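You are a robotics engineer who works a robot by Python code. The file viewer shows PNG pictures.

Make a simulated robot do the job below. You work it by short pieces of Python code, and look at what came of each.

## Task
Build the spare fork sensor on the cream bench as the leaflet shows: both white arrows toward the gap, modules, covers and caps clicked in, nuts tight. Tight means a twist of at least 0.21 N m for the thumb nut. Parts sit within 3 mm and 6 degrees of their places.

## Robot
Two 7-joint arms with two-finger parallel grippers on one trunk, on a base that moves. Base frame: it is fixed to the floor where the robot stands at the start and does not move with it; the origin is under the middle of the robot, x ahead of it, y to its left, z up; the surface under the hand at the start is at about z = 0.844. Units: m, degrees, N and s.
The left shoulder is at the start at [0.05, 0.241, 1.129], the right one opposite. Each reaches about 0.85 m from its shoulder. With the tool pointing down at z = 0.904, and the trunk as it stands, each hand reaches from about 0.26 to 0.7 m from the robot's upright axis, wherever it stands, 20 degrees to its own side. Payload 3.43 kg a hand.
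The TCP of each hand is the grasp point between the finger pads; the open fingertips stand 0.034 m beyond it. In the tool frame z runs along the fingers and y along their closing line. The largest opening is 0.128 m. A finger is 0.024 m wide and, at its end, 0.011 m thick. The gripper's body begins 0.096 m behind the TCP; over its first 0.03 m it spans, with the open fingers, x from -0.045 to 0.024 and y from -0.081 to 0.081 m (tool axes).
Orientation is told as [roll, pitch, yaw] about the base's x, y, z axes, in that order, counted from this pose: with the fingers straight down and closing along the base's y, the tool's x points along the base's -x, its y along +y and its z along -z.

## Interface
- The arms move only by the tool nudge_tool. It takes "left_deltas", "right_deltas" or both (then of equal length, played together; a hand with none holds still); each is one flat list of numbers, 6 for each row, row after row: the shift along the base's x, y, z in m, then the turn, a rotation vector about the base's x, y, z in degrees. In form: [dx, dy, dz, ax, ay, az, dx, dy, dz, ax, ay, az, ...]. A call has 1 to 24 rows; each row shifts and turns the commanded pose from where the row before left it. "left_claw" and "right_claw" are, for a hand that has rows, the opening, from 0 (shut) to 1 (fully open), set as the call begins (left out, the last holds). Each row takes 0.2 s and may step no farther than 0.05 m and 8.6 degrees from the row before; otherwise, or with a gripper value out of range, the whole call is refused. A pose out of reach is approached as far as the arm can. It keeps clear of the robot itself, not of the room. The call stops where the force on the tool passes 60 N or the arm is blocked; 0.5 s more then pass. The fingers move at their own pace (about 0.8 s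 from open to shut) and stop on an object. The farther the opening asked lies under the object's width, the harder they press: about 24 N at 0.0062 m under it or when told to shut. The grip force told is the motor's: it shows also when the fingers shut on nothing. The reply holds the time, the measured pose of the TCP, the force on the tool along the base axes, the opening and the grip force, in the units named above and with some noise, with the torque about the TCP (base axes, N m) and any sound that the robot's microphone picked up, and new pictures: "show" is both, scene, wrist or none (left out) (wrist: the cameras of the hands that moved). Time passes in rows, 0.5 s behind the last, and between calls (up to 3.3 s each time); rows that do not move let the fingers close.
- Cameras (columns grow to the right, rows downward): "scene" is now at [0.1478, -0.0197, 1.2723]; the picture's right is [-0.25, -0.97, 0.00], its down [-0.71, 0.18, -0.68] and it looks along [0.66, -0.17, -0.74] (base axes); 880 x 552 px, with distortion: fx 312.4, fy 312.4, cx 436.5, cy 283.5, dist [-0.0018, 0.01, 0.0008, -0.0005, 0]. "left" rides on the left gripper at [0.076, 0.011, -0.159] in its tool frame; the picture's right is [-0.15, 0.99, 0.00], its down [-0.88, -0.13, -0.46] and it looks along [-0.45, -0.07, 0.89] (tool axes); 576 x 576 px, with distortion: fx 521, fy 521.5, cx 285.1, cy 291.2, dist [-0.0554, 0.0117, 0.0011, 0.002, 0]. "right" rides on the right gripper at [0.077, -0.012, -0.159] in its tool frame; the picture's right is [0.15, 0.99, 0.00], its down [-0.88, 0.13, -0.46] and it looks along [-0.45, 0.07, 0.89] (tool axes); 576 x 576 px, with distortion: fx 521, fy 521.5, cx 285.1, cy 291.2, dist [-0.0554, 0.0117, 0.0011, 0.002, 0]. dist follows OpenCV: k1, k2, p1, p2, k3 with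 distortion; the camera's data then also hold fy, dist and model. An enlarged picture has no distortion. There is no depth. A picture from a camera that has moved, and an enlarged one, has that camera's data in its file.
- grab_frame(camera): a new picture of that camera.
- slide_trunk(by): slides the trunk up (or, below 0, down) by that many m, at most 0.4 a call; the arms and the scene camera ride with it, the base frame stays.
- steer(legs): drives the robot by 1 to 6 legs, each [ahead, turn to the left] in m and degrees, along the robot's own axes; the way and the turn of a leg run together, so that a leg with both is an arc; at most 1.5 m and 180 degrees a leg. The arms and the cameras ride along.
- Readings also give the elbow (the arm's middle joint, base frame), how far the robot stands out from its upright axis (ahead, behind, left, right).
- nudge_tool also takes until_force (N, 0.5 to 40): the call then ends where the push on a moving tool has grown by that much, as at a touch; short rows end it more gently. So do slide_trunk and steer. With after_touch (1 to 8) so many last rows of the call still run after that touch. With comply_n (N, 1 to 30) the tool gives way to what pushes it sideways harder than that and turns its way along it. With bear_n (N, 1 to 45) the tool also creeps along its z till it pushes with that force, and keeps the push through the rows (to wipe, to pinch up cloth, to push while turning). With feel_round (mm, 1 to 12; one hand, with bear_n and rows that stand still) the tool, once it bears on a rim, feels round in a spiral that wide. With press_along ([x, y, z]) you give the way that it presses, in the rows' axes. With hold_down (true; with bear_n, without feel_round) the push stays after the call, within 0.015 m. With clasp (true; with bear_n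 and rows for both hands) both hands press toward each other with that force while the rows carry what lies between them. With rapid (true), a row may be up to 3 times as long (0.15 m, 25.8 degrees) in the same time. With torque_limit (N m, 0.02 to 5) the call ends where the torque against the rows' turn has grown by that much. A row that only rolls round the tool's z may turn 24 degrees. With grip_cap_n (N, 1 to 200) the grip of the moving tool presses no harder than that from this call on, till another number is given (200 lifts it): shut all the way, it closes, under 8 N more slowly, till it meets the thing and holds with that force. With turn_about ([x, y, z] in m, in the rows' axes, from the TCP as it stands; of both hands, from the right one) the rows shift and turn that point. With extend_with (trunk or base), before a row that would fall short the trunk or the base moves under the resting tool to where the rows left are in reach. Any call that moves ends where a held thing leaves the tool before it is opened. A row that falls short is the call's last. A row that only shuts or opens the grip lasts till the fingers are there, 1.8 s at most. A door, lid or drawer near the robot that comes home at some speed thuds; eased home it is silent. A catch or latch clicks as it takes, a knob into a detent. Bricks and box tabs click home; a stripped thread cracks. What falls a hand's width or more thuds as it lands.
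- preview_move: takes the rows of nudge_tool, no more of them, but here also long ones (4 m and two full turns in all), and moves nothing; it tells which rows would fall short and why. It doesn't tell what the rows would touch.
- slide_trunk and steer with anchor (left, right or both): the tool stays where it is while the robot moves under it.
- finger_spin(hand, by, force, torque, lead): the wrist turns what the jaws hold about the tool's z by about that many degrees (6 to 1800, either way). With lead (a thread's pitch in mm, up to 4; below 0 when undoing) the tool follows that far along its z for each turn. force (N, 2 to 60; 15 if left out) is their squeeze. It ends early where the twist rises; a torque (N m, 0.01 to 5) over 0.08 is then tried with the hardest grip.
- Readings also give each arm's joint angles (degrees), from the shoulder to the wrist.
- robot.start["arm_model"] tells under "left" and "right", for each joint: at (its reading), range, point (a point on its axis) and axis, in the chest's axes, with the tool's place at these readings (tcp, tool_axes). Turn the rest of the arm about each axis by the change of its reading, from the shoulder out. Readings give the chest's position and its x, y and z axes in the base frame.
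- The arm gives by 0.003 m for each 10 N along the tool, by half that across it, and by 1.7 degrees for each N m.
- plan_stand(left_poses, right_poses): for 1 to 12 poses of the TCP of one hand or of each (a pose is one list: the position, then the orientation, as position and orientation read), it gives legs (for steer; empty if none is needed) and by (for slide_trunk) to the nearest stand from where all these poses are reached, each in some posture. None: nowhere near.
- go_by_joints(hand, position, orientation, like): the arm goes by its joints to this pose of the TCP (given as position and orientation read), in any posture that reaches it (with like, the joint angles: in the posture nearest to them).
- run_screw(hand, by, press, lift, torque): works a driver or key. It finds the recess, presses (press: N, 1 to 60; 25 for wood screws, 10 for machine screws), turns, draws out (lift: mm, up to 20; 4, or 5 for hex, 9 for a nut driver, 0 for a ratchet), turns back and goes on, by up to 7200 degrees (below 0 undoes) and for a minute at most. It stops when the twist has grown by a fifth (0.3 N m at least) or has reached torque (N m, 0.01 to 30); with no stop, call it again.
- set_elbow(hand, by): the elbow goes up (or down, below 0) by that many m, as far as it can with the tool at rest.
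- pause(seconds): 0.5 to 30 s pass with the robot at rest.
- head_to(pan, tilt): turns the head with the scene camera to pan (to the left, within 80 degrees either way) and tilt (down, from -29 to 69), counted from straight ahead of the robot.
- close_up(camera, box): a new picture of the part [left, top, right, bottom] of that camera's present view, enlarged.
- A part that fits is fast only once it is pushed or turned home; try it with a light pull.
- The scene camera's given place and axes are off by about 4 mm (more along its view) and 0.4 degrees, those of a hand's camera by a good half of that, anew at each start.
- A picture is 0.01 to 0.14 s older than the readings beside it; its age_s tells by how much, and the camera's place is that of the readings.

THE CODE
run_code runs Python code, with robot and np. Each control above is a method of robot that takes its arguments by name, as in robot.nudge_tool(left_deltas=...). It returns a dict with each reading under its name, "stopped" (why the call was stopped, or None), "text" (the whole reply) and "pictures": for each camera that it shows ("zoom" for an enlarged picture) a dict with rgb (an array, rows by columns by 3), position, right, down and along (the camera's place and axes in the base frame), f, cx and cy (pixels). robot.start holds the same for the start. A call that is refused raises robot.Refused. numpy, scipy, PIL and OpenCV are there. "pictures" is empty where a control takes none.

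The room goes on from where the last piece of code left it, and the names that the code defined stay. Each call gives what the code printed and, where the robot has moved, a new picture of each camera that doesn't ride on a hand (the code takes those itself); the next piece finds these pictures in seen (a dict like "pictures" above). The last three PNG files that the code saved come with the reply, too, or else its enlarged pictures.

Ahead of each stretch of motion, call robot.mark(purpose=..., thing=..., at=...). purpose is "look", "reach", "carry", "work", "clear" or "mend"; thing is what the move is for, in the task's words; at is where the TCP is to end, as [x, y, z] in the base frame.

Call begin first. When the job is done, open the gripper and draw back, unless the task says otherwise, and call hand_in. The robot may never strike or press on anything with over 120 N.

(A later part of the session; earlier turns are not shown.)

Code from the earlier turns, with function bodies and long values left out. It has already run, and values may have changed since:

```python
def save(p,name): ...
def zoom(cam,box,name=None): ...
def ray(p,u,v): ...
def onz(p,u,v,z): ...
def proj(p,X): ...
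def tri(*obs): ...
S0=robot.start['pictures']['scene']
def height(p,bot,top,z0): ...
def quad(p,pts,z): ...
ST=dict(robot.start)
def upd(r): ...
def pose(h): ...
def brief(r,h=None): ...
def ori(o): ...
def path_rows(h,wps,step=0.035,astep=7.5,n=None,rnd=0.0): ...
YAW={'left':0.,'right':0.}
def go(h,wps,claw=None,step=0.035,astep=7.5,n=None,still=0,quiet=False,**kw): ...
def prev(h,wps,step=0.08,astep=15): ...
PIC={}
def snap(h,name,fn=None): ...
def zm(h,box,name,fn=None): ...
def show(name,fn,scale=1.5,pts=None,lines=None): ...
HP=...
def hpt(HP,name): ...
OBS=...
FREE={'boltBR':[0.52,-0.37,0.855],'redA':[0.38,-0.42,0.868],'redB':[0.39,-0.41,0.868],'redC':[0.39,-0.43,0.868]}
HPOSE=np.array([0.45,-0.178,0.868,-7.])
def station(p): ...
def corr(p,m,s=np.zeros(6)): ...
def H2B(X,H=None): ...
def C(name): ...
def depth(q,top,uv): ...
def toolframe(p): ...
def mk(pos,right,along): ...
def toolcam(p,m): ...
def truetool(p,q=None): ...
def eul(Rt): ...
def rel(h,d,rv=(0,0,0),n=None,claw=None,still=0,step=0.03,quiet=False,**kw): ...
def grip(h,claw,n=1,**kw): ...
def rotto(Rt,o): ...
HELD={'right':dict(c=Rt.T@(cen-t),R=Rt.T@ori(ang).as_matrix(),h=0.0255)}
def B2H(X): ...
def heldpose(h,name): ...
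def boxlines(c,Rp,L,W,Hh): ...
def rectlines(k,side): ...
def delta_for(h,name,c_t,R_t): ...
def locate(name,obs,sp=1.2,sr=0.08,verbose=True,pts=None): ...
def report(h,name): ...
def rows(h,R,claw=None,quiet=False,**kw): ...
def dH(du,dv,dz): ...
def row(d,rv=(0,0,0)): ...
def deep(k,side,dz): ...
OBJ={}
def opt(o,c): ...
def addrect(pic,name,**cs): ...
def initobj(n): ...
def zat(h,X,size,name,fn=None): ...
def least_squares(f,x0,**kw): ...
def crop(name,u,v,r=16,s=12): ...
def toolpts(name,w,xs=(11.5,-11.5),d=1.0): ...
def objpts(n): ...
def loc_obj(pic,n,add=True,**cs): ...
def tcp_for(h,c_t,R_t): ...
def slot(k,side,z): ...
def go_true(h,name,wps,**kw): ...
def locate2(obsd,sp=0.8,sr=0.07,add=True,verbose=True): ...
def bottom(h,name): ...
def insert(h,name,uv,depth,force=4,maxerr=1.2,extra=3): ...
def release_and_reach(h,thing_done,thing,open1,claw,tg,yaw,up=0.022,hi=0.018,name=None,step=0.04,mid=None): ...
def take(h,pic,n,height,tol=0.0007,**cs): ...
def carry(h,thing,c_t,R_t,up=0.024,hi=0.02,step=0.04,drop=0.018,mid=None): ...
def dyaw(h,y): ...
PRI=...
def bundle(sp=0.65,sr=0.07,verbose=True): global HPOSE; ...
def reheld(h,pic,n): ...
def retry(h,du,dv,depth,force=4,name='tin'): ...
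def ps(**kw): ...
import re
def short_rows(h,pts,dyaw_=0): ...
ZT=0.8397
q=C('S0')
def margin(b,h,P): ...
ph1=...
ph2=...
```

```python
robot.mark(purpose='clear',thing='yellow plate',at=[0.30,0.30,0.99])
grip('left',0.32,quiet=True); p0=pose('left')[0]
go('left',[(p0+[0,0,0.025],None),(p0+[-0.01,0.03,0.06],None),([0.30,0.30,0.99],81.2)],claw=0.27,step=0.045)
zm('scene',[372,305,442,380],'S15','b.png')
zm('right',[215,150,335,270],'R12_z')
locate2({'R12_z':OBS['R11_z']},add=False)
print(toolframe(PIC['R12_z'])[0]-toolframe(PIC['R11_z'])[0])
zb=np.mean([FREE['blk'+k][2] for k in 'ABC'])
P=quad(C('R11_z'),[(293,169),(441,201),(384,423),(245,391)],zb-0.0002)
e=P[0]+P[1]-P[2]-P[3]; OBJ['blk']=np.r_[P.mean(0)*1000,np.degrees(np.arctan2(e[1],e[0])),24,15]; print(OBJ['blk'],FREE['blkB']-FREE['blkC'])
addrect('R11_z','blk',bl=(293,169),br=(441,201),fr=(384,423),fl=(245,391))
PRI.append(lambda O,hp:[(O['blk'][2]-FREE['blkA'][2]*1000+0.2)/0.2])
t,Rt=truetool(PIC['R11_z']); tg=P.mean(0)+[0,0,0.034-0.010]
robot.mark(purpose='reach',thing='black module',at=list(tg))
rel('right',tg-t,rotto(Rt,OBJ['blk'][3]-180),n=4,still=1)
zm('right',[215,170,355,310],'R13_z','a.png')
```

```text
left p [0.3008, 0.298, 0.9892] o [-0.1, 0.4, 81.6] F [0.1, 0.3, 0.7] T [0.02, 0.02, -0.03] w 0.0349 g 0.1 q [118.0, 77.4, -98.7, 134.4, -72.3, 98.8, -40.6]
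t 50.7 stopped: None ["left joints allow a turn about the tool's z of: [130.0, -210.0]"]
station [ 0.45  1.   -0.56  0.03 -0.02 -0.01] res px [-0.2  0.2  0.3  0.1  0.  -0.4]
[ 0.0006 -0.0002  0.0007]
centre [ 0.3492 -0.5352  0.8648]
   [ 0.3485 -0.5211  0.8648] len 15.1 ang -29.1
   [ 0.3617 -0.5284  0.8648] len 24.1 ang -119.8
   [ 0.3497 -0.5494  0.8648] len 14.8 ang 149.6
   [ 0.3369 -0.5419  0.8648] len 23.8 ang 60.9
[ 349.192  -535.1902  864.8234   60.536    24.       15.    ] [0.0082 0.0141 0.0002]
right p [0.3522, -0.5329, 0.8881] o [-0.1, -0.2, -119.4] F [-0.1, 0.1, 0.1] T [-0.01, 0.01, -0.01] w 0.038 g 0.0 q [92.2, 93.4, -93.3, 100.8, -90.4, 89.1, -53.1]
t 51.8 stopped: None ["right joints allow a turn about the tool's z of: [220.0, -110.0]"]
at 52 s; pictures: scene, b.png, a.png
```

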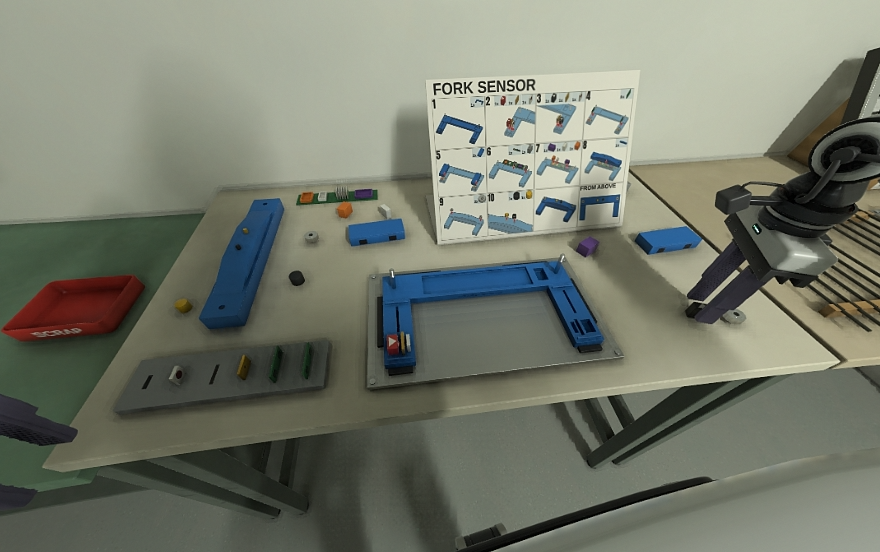

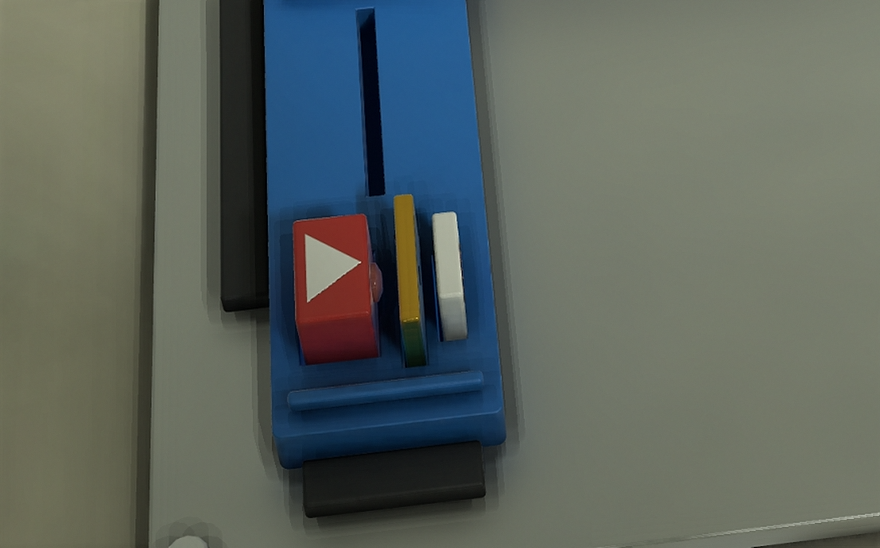

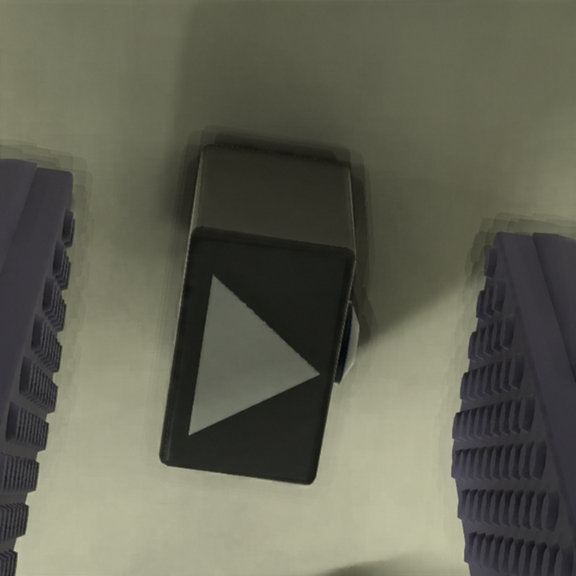

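```python
locate2({'R13_z':{'blkA':(320,374),'blkB':(212,274),'blkC':(188,436),'blk:bl':(191,225),'blk:br':(356,248),'blk:fr':(316,486),'blk:fl':(158,464)}})
t,Rt=truetool(PIC['R13_z']); c=Rt.T@(OBJ['blk'][:3]/1000-t); print(c*1000,eul(Rt))
grip('right',0); c[1]=0
Rr=Rt.T@ori(eul(Rt)[2]+180).as_matrix(); HELD['right']=dict(c=c,R=Rr,h=0.026)
zm('right',[215,170,355,310],'R14_z','b.png')
RH180=ori(HPOSE[3]+180).as_matrix()
carry('right','black module',slot('mod','R',0.026+0.007),RH180,up=0.015,hi=0.02)
zm('right',[205,150,365,310],'R15_z','a.png'); zm('scene',[555,295,625,365],'S16','c.png')
```

```text
station [-0.35 -0.19  0.11 -0.    0.01 -0.02] res px [ 0.7 -0.1  0.7 -0.9  0.2 -1.6 -1.1  0.6  0.4  0.9 -0.6 -0.1 -0.4  1. ]
[-0.7102 -1.1565 25.2516] [  -0.0144   -0.2685 -119.3148]
right p [0.352, -0.5329, 0.888] o [-0.1, -0.2, -119.4] F [0.0, 0.0, -0.6] T [0.0, 0.03, -0.03] w 0.0139 g 24.2 q [92.1, 93.4, -93.3, 100.8, -90.4, 89.1, -53.1]
t 52.8 stopped: None ["right joints allow a turn about the tool's z of: [220.0, -110.0]"]
right p [0.36, -0.3287, 0.9197] o [0.1, -0.1, -6.8] F [0.0, -0.8, -0.2] T [-0.03, 0.01, -0.02] w 0.0139 g 24.1 q [93.2, 76.2, -89.0, 124.0, -87.1, 92.9, -125.4]
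t 57.3 stopped: None ["right joints allow a turn about the tool's z of: [290.0, -40.0]"]
at 57 s; pictures: scene, b.png, a.png, c.png
```

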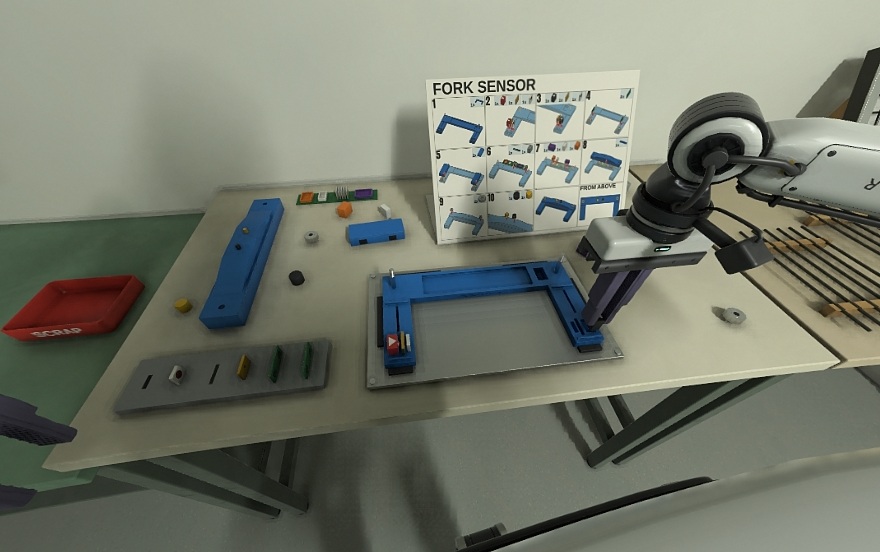

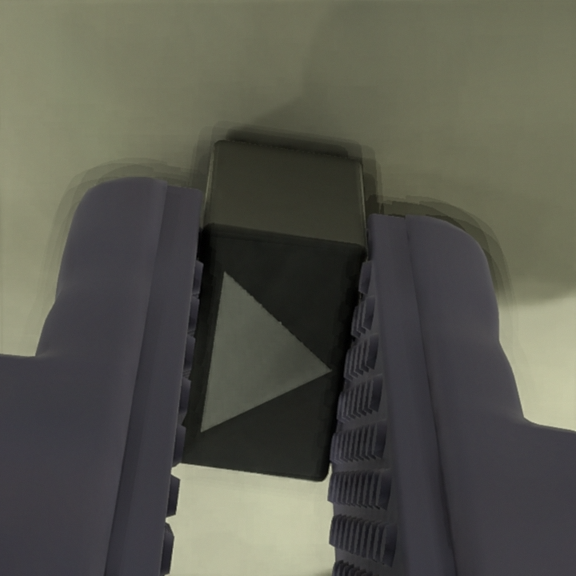

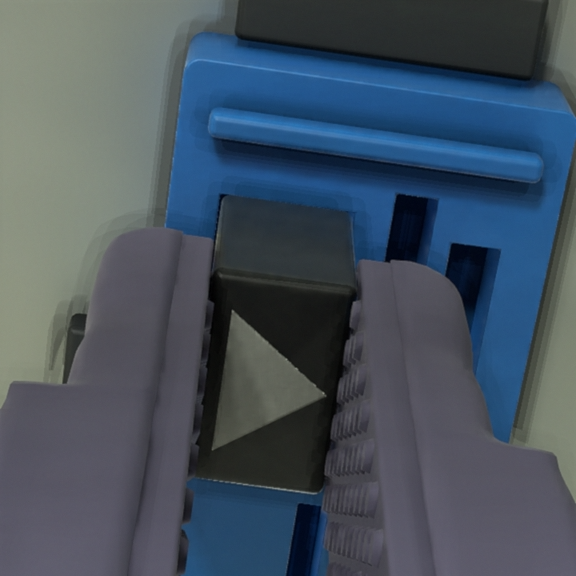

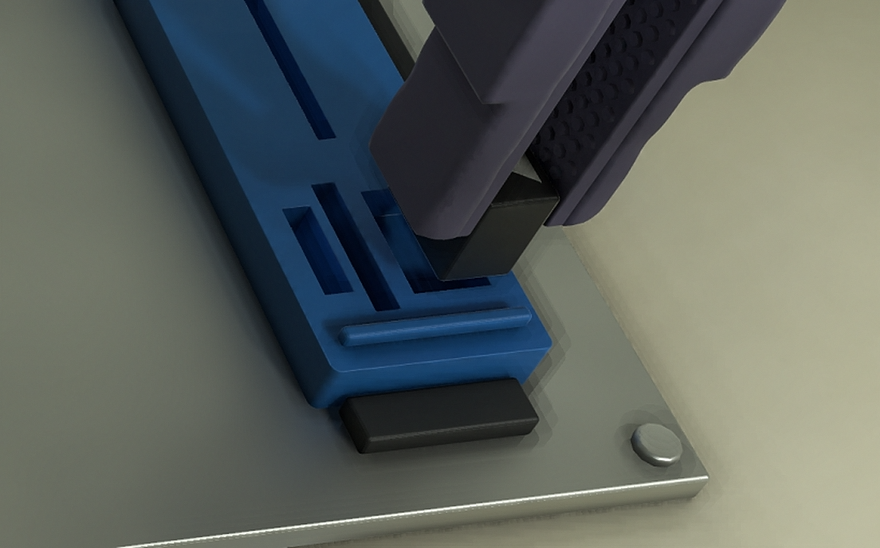

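```python
locate2({'R15_z':{'ap.R.fo':(396,194),'ap.R.fi':(439,199),'lens.R.fo':(450,243),'lens.R.fi':(501,249),'brd.R.fo':(298,503),'mod.R.fo':(218,195)}})
locate2({'S16':{'lens.R.bi':(281,209),'lens.R.bo':(311,206),'lens.R.fo':(353,292),'lens.R.fi':(324,295),'ap.R.bi':(311,185),'ap.R.bo':(334,183),'ap.R.fo':(400,308),'ap.R.fi':(376,311),'mod.R.bi':(360,191),'mod.R.fi':(413,293),'mod.R.fo':(490,285),'brd.R.fi':(318,140),'brd.R.fo':(336,138)}})
bundle(verbose=False)
t,Rt=truetool(PIC['R13_z']); c=Rt.T@(OBJ['blk'][:3]/1000-t); c[1]=0; print(c); HELD['right']['c']=c
report('right','R15_z'); print(HP['mod'])
for a,b in[((439,281),(352,211)),((511,274),(223,195))]:
    X,e=tri((C('S16'),*a),(C('R15_z'),*b)); print(B2H(X)*1000,e)
c,Rp,t,Rt=heldpose('right','R15_z'); ln=boxlines(c,Rp,0.024,0.015,0.026)+rectlines('mod','R')
show(C('R15_z'),'a.png',1.5,lines=ln); show(C('S16'),'b.png',1,lines=ln)
```

```text
station [ 0.03 -0.54 -0.68 -0.02 -0.   -0.02] res px [-0.7 -0.8 -0.5  0.2  0.8 -0.4 -0.6  0.4 -0.4  0.3  1.8  0.2]
station [-0.23 -0.32  0.29 -0.02  0.02  0.03] res px [ 0.4 -0.2 -1.8 -0.2  0.6 -0.5  1.1 -0.3 -1.   0.  -0.4 -0.5  0.6  0.7  0.   0.4  0.   1.5  1.1  0.  -0.4 -0.5 -0.3 -0.  -0.2  0. ]
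[-0.0007  0.      0.0252]
tool [ 0.3588 -0.3296  0.9183] [-0.   -0.25 -6.87] | bottom in H [ -64.49 -155.61    5.59] rot in H [ -0.01  -0.02 179.9 ]
[-62.     155.1843  24.851   16.0615]
[ -77.138  -148.1227    7.9617] [0.13, 0.13]
[ -77.1957 -162.9212    8.0883] [0.11, 0.11]
at 57 s; pictures: a.png, b.png
```

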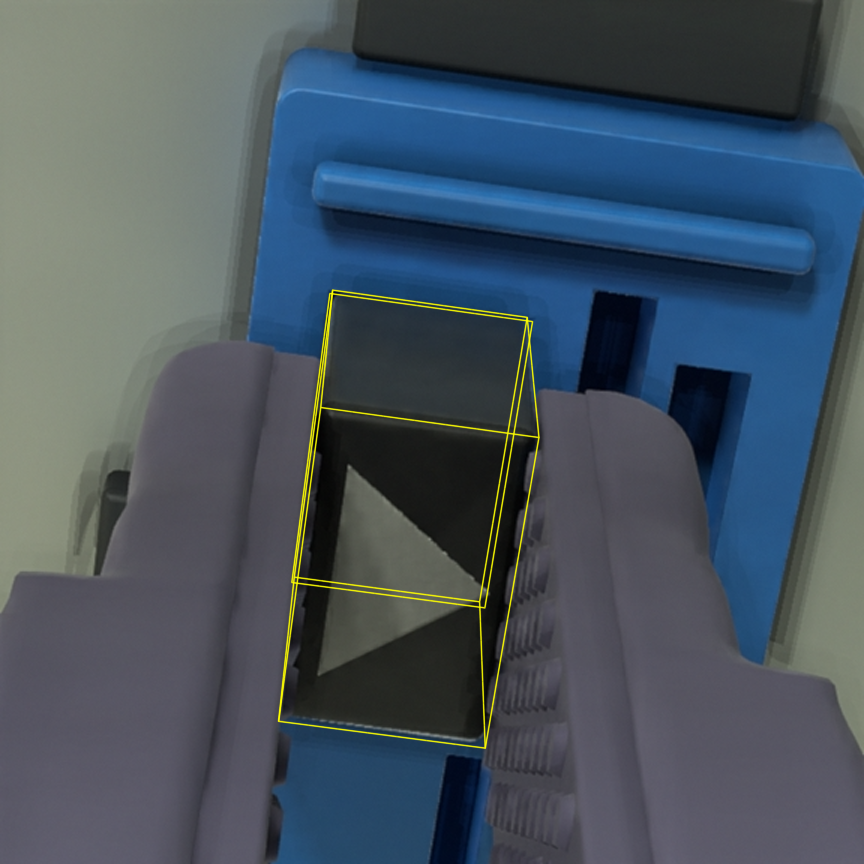

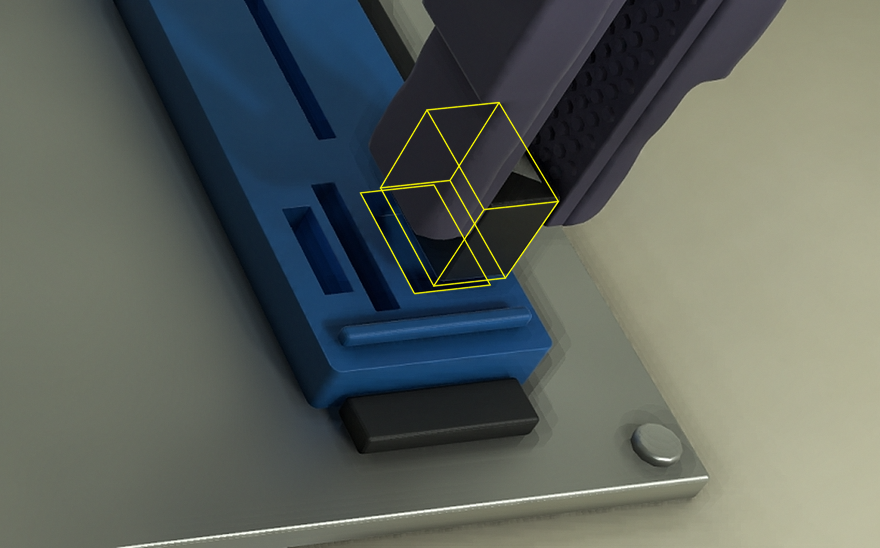

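```python
HELD['right']['c']=HELD['right']['c']+[0.00055,0,-0.0008]; HELD['right']['h']=0.025
report('right','R15_z')
b=bottom('right','R15_z')
rel('right',dH(-62-b[0],-HP['mod'][1]-b[1],2.2-b[2]),n=2,still=1)
zm('right',[205,150,365,310],'R16_z','a.png'); zm('scene',[555,295,625,365],'S17','b.png')
```

```text
tool [ 0.3588 -0.3296  0.9183] [-0.   -0.25 -6.87] | bottom in H [ -65.05 -155.6     7.39] rot in H [ -0.01  -0.02 179.9 ]
right p [0.3634, -0.329, 0.9144] o [0.0, 0.0, -6.8] F [0.1, 1.2, 0.4] T [0.07, -0.02, -0.02] w 0.0139 g 23.9 q [92.6, 75.6, -89.3, 123.2, -87.8, 92.2, -125.5]
t 58.0 stopped: None ["right joints allow a turn about the tool's z of: [290.0, -40.0]"]
at 58 s; pictures: scene, a.png, b.png
```

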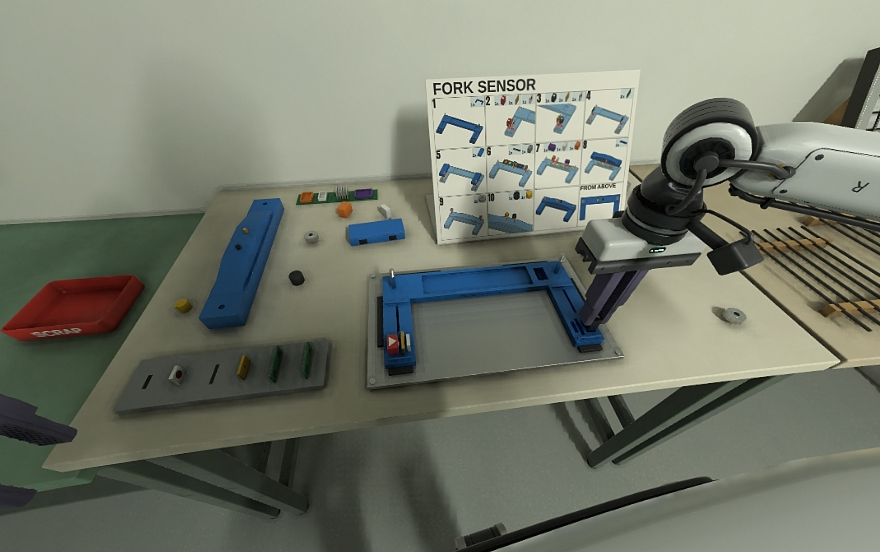

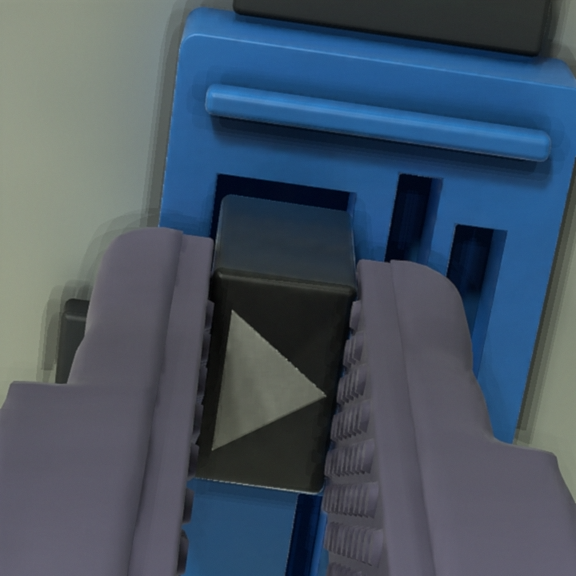

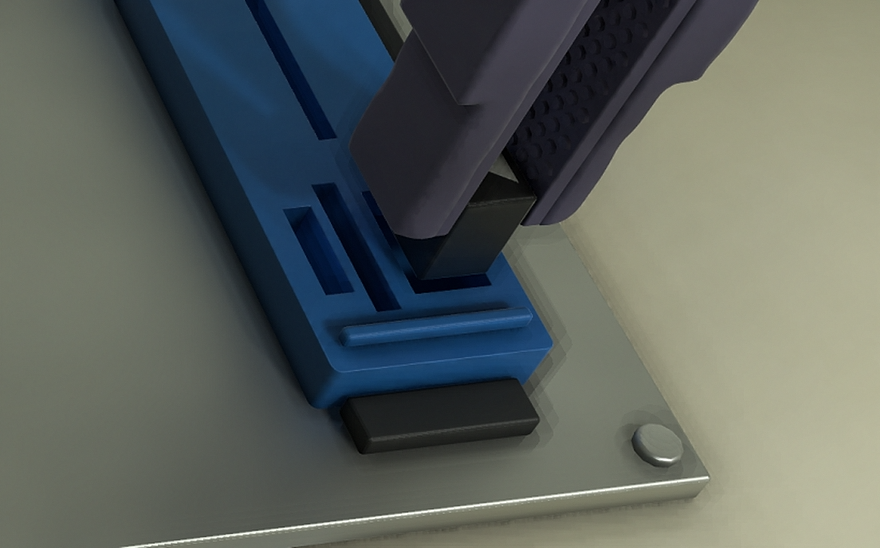

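```python
locate2({'R16_z':{'ap.R.fo':(399,173),'ap.R.fi':(444,178),'lens.R.fo':(455,224),'lens.R.fi':(507,230),'mod.R.fo':(217,173),'mod.R.fi':(357,193)}})
report('right','R16_z')
robot.mark(purpose='work',thing='black module',at=[0.362,-0.3295,0.901])
insert('right','R16_z',(-62,-HP['mod'][1]),10,maxerr=1.6)
```

```text
station [ 0.63 -0.97 -0.35 -0.03 -0.01  0.01] res px [-0.2 -0.9 -0.7  0.3  0.5 -0.9 -0.   0.3  0.5  0.7 -0.3  0.3]
tool [ 0.3631 -0.3295  0.9132] [-0.05 -0.14 -6.82] | bottom in H [ -60.96 -155.02    2.3 ] rot in H [  0.03  -0.13 179.96]
bottom [ -60.96 -155.02    2.3 ] error [-1.04 -0.17]
right p [0.3618, -0.3278, 0.9018] o [0.0, -0.1, -6.8] F [0.4, -0.6, 1.1] T [-0.02, 0.01, -0.03] w 0.0139 g 24.3 q [91.0, 76.0, -89.9, 123.6, -89.4, 90.6, -125.5]
t 60.7 stopped: stopped in row 10 (right hand): the force on the tool changed by as much as was asked; the commanded pose now lies on the row's line, as far along as the tool got ["right joints allow a turn about the tool's z of: [290.0, -40.0]", "stopped in row 10 (right hand): the force on the tool changed by as much as was asked; the commanded pose now lies on the row's line, as far along as the tool got"]
moved [ -0.96   0.17 -11.53] bottom z now -9.23
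at 61 s; pictures: scene, a.png
```

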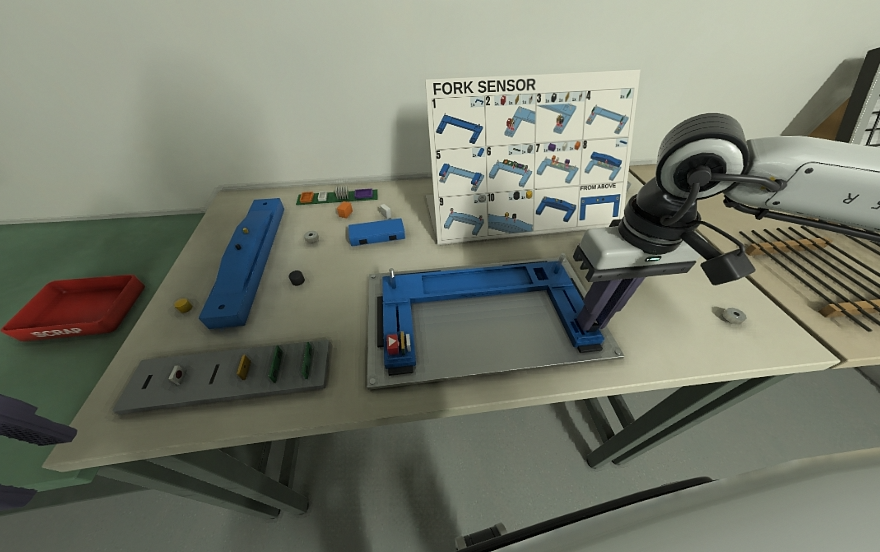

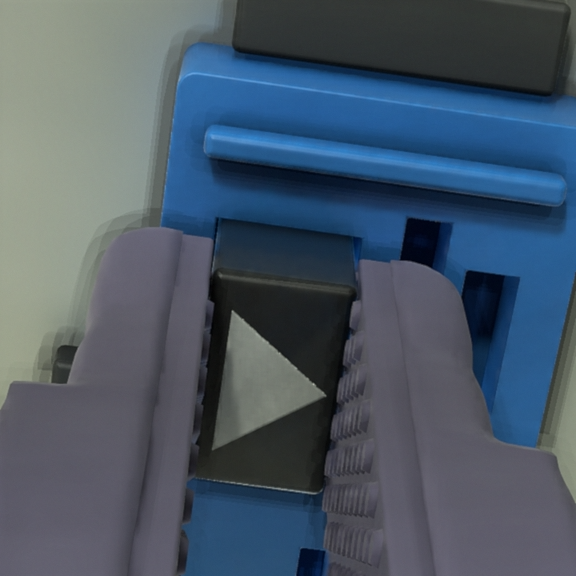

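```python
t0=toolframe(snap('right','_tmp'))[0]
r=rows('right',[row(dH(0,0,-2.5))]*8,until_force=36)
p=zm('right',[205,150,365,310],'R17_z','a.png'); print((toolframe(p)[0]-t0)*1000)
```

```text
right p [0.3634, -0.3285, 0.8959] o [-0.1, -0.9, -6.8] F [-2.7, -2.9, 30.9] T [-0.12, 0.1, 0.0] w 0.0144 g 23.8 q [89.7, 76.1, -90.1, 123.7, -90.8, 89.3, -125.5]
t 62.7 stopped: None ["right joints allow a turn about the tool's z of: [290.0, -40.0]"]
[ 1.0037 -0.5066 -5.9992]
at 63 s; pictures: scene, a.png
```

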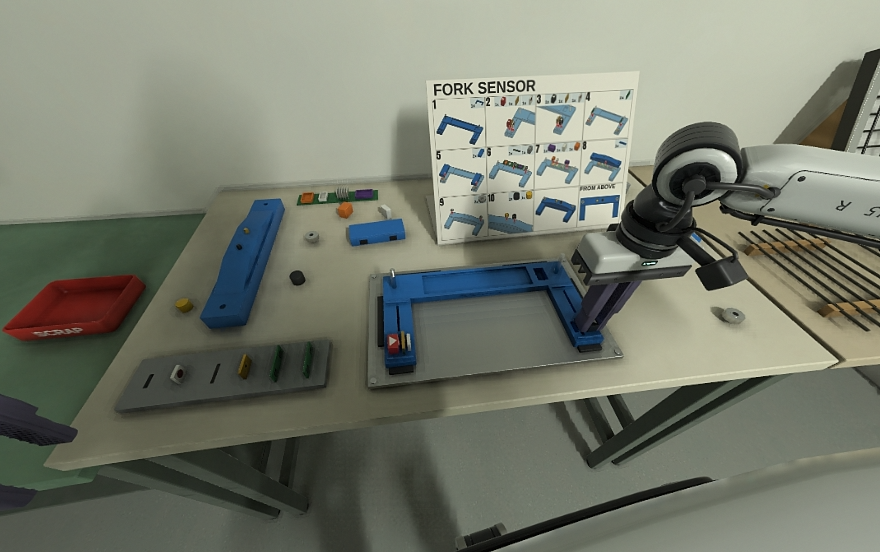

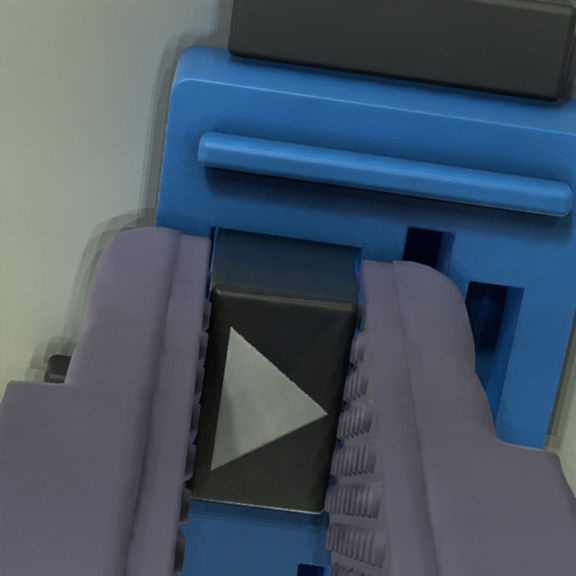

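```python
robot.mark(purpose='clear',thing='black module',at=[0.33,-0.37,0.99])
rows('right',[row(dH(0,0,6.9))]*2)
grip('right',0.2); p0=pose('right')[0]
go('right',[(p0+[0,0,0.03],None),([0.33,-0.37,0.99],-50)],claw=0.5,step=0.04)
zm('scene',[555,295,625,365],'S18','a.png'); snap('right','R18','b.png'); snap('scene','S18f')
```

```text
right p [0.3635, -0.3285, 0.8962] o [0.0, -0.4, -6.9] F [0.9, 0.6, 1.0] T [-0.03, -0.03, 0.01] w 0.014 g 24.2 q [89.9, 76.0, -89.8, 123.8, -90.3, 89.8, -125.4]
t 63.3 stopped: None ["right joints allow a turn about the tool's z of: [290.0, -40.0]"]
right p [0.362, -0.3291, 0.8961] o [0.0, -0.4, -6.9] F [-0.1, 0.4, 1.6] T [-0.03, 0.06, 0.01] w 0.0261 g 0.2 q [89.7, 76.1, -89.8, 123.8, -90.3, 89.7, -125.5]
t 64.1 stopped: None ["right joints allow a turn about the tool's z of: [290.0, -40.0]"]
right p [0.3314, -0.3681, 0.9905] o [-0.1, 0.1, -50.1] F [0.4, 0.1, 1.2] T [0.01, 0.0, 0.02] w 0.0639 g 0.1 q [98.4, 83.5, -79.3, 123.8, -78.3, 105.2, -87.9]
t 66.4 stopped: None ["right joints allow a turn about the tool's z of: [260.0, -80.0]"]
at 66 s; pictures: scene, a.png, b.png
```

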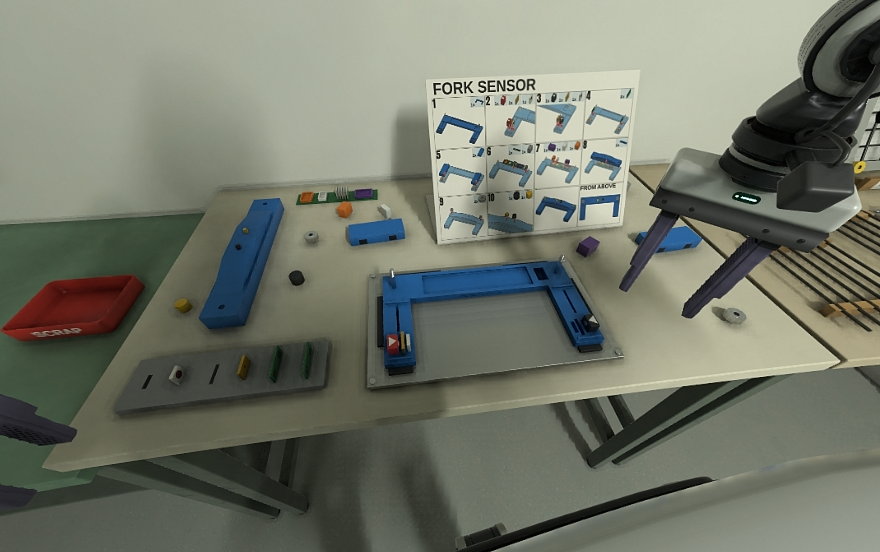

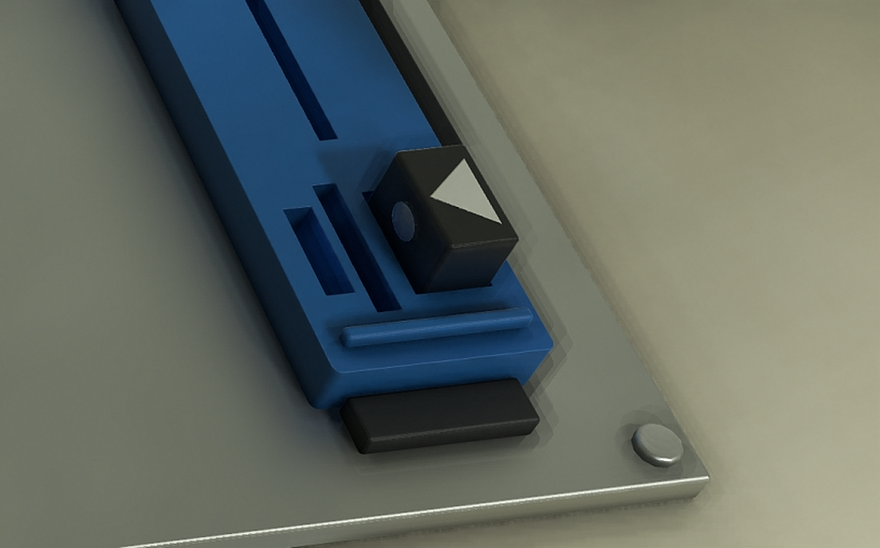

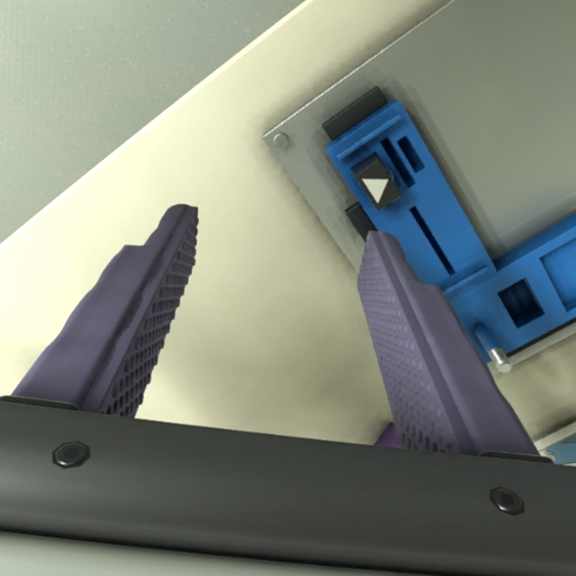

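```python
zat('right',H2B([-0.062,-0.15,0.01]),130,'R18_z')
zm('scene',[290,175,390,230],'SA_board'); zm('scene',[330,195,420,255],'SA_covL'); zm('scene',[275,220,335,290],'SA_nutcap'); zm('scene',[165,270,255,335],'SA_covfront'); zm('scene',[215,185,300,260],'SA_covback')
zm('scene',[560,225,620,270],'SA_purple')
def both(b,X=0.63,z=1.2):
    x,y,th=b; f=lambda Y,yw:[float(v) for v in np.r_[ori(th).apply([X,Y,0])[:2]+[x,y],z-0.27,0,0,th+yw]]
    return ps(left_poses=[f(0.24,45),f(0.09,45)],right_poses=[f(-0.24,-45),f(-0.09,-45)])
for b in[(0.149,0,0),(0.149,0,-30),(0.149,0,-45),(0.149,0,-60),(0.149,0,-90),(0.149,0,60),(0.149,-0.075,-30),(0.149,-0.075,-60),(0.149,-0.15,-30),(0.149,-0.15,-60),(0.149,-0.225,-60),(0.074,-0.225,-60),(0.224,0.225,0),(0.224,0.225,-60)]:
    print(b,both(b))
show('R18_z','a.png',1)
```

```text
(0.149, 0, 0) legs: None
by: None
(0.149, 0, -30) legs: None
by: None
(0.149, 0, -45) (np.float64(0.074), np.float64(-0.375), -29.9, 0.0)
(0.149, 0, -60) (np.float64(0.074), np.float64(-0.375), -29.9, 0.0)
(0.149, 0, -90) (np.float64(-0.076), np.float64(-0.3), -59.9, 0.0)
(0.149, 0, 60) (np.float64(0.073), np.float64(0.375), 30.1, 0.0)
(0.149, -0.075, -30) legs: None
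by: None
(0.149, -0.075, -60) (np.float64(0.074), np.float64(-0.375), -29.9, 0.0)
(0.149, -0.15, -30) legs: None
by: None
(0.149, -0.15, -60) (np.float64(0.074), np.float64(-0.375), -29.9, 0.0)
(0.149, -0.225, -60) legs: None
by: None
(0.074, -0.225, -60) (np.float64(-0.075), np.float64(-0.75), -29.9, 0.0)
(0.224, 0.225, 0) legs: None
by: None
(0.224, 0.225, -60) (np.float64(0.074), np.float64(-0.3), -29.9, 0.0)
at 66 s; pictures: scene, a.png
```

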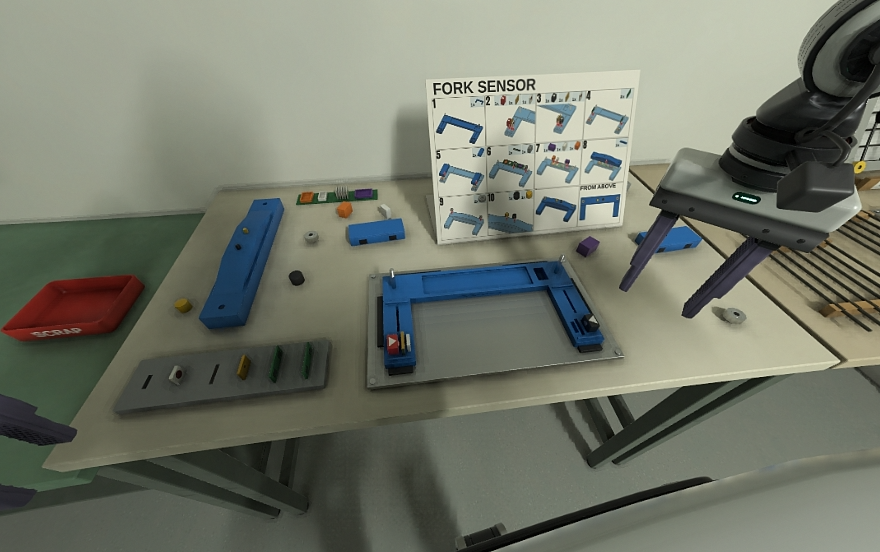

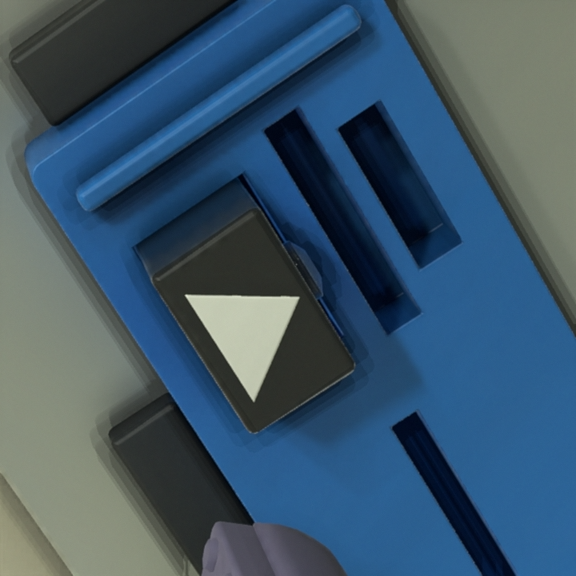

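```python
def both(b,X=0.605):
    x,y,th=b; f=lambda X,Y,yw:[float(v) for v in np.r_[ori(th).apply([X,Y,0])[:2]+[x,y],0.93,0,0,th+yw]]
    return ps(left_poses=[f(X,0.24,45),f(0.42,-0.09,45),f(0.2,0.75,45)],right_poses=[f(X,-0.24,-45),f(0.42,0.09,-45),f(0.2,-0.75,-45)])
for b in[(0,0,0),(0.149,0,0),(0.149,0,-30),(0.149,0,-60),(0.149,0,-90),(0.149,-0.075,0),(0.149,-0.15,0),(0.149,-0.15,-30),(0.149,-0.15,-60),(0.149,-0.225,0),(0.149,-0.3,0),(0.074,-0.225,-60),(0.224,0,0),(0.224,0.15,0)]:
    print(b,str(both(b)).replace('np.float64','').replace('\n',' '))
```

```text
(0, 0, 0) ((0.074), (0.0), 0.1, 0.0)
(0.149, 0, 0) ((0.149), (0.0), 0.1, 0.0)
(0.149, 0, -30) legs: None by: None
(0.149, 0, -60) legs: None by: None
(0.149, 0, -90) legs: None by: None
(0.149, -0.075, 0) ((0.149), (-0.075), 0.1, 0.0)
(0.149, -0.15, 0) legs: None by: None
(0.149, -0.15, -30) legs: None by: None
(0.149, -0.15, -60) legs: None by: None
(0.149, -0.225, 0) legs: None by: None
(0.149, -0.3, 0) legs: None by: None
(0.074, -0.225, -60) legs: None by: None
(0.224, 0, 0) legs: None by: None
(0.224, 0.15, 0) legs: None by: None
at 66 s; pictures: scene
```

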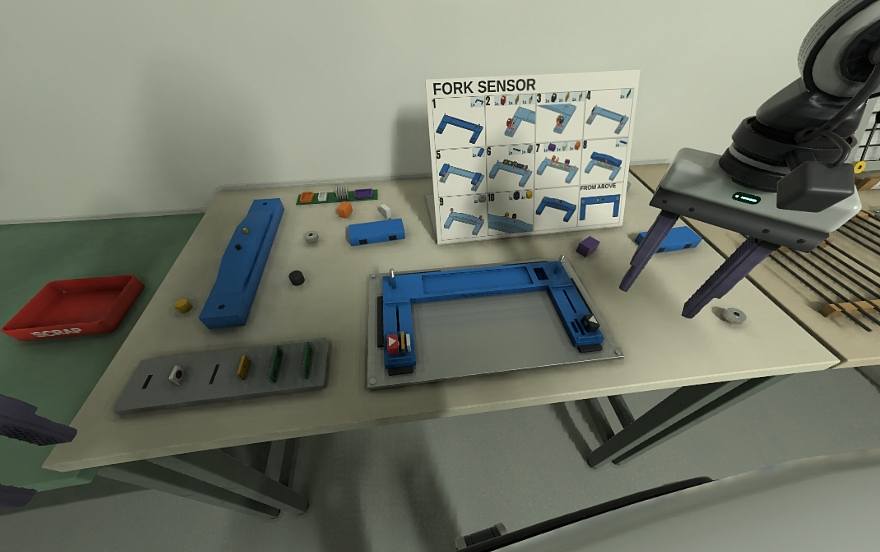

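```python
for y in(0,-0.15,-0.225):
  for th in(-15,-30,-45,-60,-90):
    print(y,th,[str(both((x,y,th))).replace('np.float64','').replace('\n',' ').replace('legs: None by: None','--').replace('(','').replace(')','') for x in(-0.151,-0.076,-0.001,0.074,0.149)])
```

```text
0 -15 ['-0.001, 0.0, -14.9, 0.0', '-0.001, 0.0, -14.9, 0.0', '0.074, 0.0, -14.9, 0.0', '0.149, 0.0, -14.9, 0.0', '0.149, 0.0, -14.9, 0.0']
0 -30 ['-0.001, -0.075, -29.9, 0.0', '0.074, -0.075, -29.9, 0.0', '0.074, -0.075, -29.9, 0.0', '0.149, -0.075, -14.9, 0.0', '--']
0 -45 ['-0.151, -0.075, -29.9, 0.0', '-0.076, -0.075, -29.9, 0.0', '-0.001, -0.075, -29.9, 0.0', '0.074, -0.075, -29.9, 0.0', '--']
0 -60 ['-0.076, -0.075, -59.9, 0.0', '-0.001, -0.075, -59.9, 0.0', '0.074, -0.075, -59.9, 0.0', '0.074, -0.075, -59.9, 0.0', '--']
0 -90 ['-0.151, -0.15, -89.9, 0.0', '-0.076, -0.15, -89.9, 0.0', '-0.001, -0.075, -89.9, 0.0', '0.074, -0.15, -89.9, 0.0', '--']
-0.15 -15 ['-0.076, -0.15, -14.9, 0.0', '-0.001, -0.15, -14.9, 0.0', '0.074, -0.15, -14.9, 0.0', '0.074, -0.15, -14.9, 0.0', '--']
-0.15 -30 ['-0.001, -0.225, -29.9, 0.0', '0.074, -0.225, -29.9, 0.0', '0.074, -0.225, -29.9, 0.0', '0.074, -0.15, -29.9, 0.0', '--']
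-0.15 -45 ['-0.151, -0.225, -29.9, 0.0', '-0.076, -0.225, -29.9, 0.0', '-0.001, -0.225, -29.9, 0.0', '0.074, -0.225, -29.9, 0.0', '--']
-0.15 -60 ['-0.076, -0.225, -59.9, 0.0', '-0.001, -0.225, -59.9, 0.0', '-0.001, -0.225, -59.9, 0.0', '0.074, -0.15, -59.9, -0.1', '--']
-0.15 -90 ['-0.151, -0.225, -89.9, 0.0', '-0.076, -0.225, -89.9, 0.0', '-0.001, -0.225, -89.9, 0.0', '0.074, -0.225, -89.9, 0.0', '--']
-0.225 -15 ['-0.076, -0.225, -14.9, 0.0', '-0.001, -0.225, -14.9, 0.0', '0.074, -0.225, -14.9, 0.0', '0.074, -0.225, -14.9, 0.0', '--']
-0.225 -30 ['-0.001, -0.3, -29.9, 0.0', '0.074, -0.3, -29.9, 0.0', '0.074, -0.3, -29.9, 0.0', '0.074, -0.225, -29.9, 0.0', '--']
-0.225 -45 ['-0.151, -0.3, -29.9, 0.0', '-0.076, -0.3, -29.9, 0.0', '-0.001, -0.3, -29.9, 0.0', '0.074, -0.3, -29.9, 0.0', '--']
-0.225 -60 ['-0.076, -0.3, -59.9, 0.0', '-0.001, -0.3, -59.9, 0.0', '-0.001, -0.3, -59.9, 0.0', '--', '--']
-0.225 -90 ['-0.151, -0.3, -89.9, 0.0', '-0.076, -0.3, -89.9, 0.0', '-0.001, -0.3, -89.9, 0.0', '0.074, -0.375, -89.9, -0.1', '--']
at 66 s; pictures: scene
```

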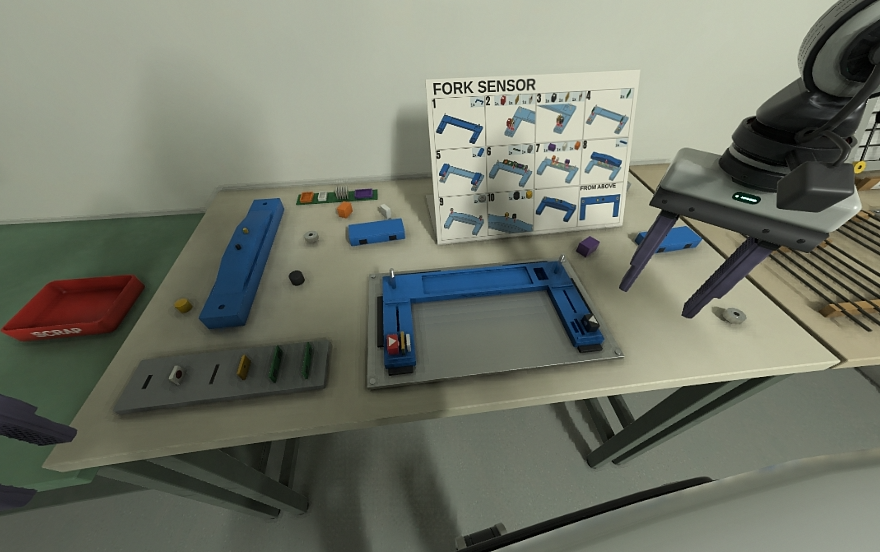

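```python
OBS['R18_z']={'b2A':(300,296),'b2B':(254,403),'b2C':(185,294),'ap.R.fo':(264,130),'ap.R.fi':(301,106),'ap.R.bi':(423,313),'ap.R.bo':(388,336),'lens.R.fo':(337,128),'lens.R.fi':(381,100),'lens.R.bi':(463,243),'lens.R.bo':(420,269),'brd.R.fo':(392,427),'brd.R.fi':(418,411)}
OBS['S18']={'b2A':(429,196),'b2B':(464,158),'b2C':(503,225),'lens.R.bi':(283,209),'lens.R.bo':(312,206),'lens.R.fo':(355,292),'lens.R.fi':(325,296),'ap.R.bi':(312,186),'ap.R.bo':(335,183),'ap.R.fo':(401,309),'ap.R.fi':(377,311),'brd.R.fi':(320,141),'brd.R.fo':(338,138)}
for k in 'ABC': FREE['b2'+k]=tri((C('S18'),*OBS['S18']['b2'+k]),(C('R18_z'),*OBS['R18_z']['b2'+k]))[0]
bundle(verbose=False); print([B2H(FREE['b2'+k])*1000 for k in 'ABC'],HPOSE)
def sim(legs,b):
    x,y,th=b
    for a,t in legs:
        for i in range(50):
            th+=t/100; x+=a/50*np.cos(np.radians(th)); y+=a/50*np.sin(np.radians(th)); th+=t/100
    return x,y,th
legs=[[0,-74],[0.152,0],[0.102,76]]; print(sim(legs,ST['robot x, y, heading']))
robot.mark(purpose='reach',thing='second lens',at=[0.43,0.278,0.894])
r=upd(robot.steer(legs=legs)); brief(r); print(ST['robot x, y, heading'],ST['stands out'])
```

```text
[array([ -62.5411, -149.3983,   16.1878]), array([ -54.4235, -160.5606,   16.304 ]), array([ -70.7897, -160.5047,   16.4779])] [ 0.4419 -0.1827  0.8618 -6.8002]
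(np.float64(0.11745286971350005), np.float64(-0.20146072653050495), 2.1000000000000205)
left p [0.4125, 0.1067, 0.9879] o [0.1, 0.2, 83.8] F [0.6, 0.1, 0.7] T [-0.03, 0.01, -0.01] w 0.0349 g 0.0 q [118.4, 77.2, -99.1, 134.3, -72.2, 98.8, -40.4]
right p [0.4694, -0.5578, 0.99] o [-0.1, 0.3, -47.7] F [0.6, -0.5, -0.6] T [0.02, -0.04, 0.0] w 0.0639 g 0.0 q [98.1, 83.4, -79.1, 123.5, -78.2, 105.3, -88.2]
t 74.2 stopped: None []
[0.121, -0.2011, 2.2] [0.397, 0.28, 0.601, 0.61]
at 74 s; pictures: scene
```

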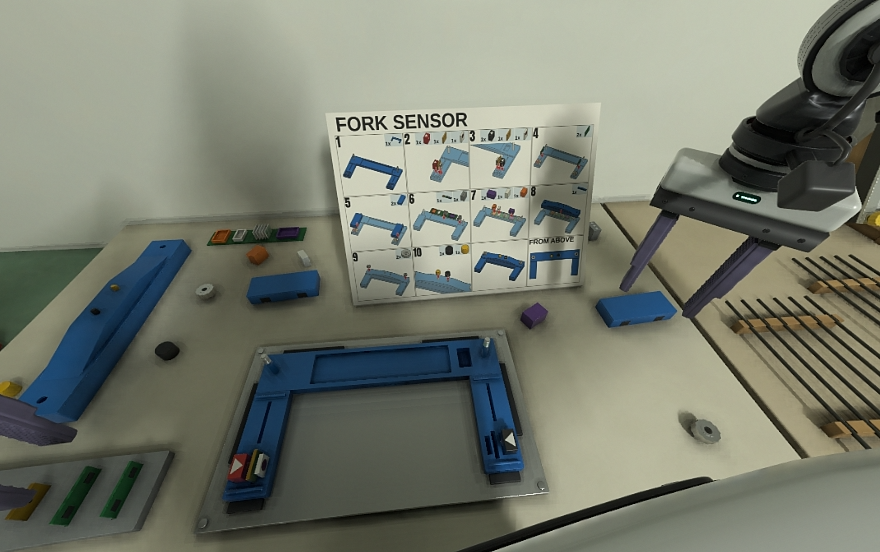

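```python
YAW['left']=83.8; YAW['right']=-47.7
def allrects(): 
    L=[]
    for k in('mod','ap','lens','brd'):
        for s in 'LR': L+=rectlines(k,s)
    return L+rectlines('term','0')+rectlines('main','0')
zm('scene',[420,330,540,490],'SB_right'); zm('scene',[215,340,335,505],'SB_left')
show(C('SB_right'),'a.png',1,lines=allrects()); show(C('SB_left'),'b.png',1,lines=allrects())
zm('scene',[560,205,630,255],'SB_term','c.png')
zm('scene',[200,215,320,275],'SB_board'); zm('scene',[235,240,335,315],'SB_covL'); zm('scene',[140,275,230,370],'SB_nutcap'); zm('scene',[585,280,690,340],'SB_covR'); zm('scene',[505,295,565,340],'SB_purple'); zm('scene',[670,405,740,455],'SB_nutR'); zm('scene',[0,230,200,430],'SB_cover'); snap('scene','SB')
```

```text
at 74 s; pictures: a.png, b.png, c.png
```

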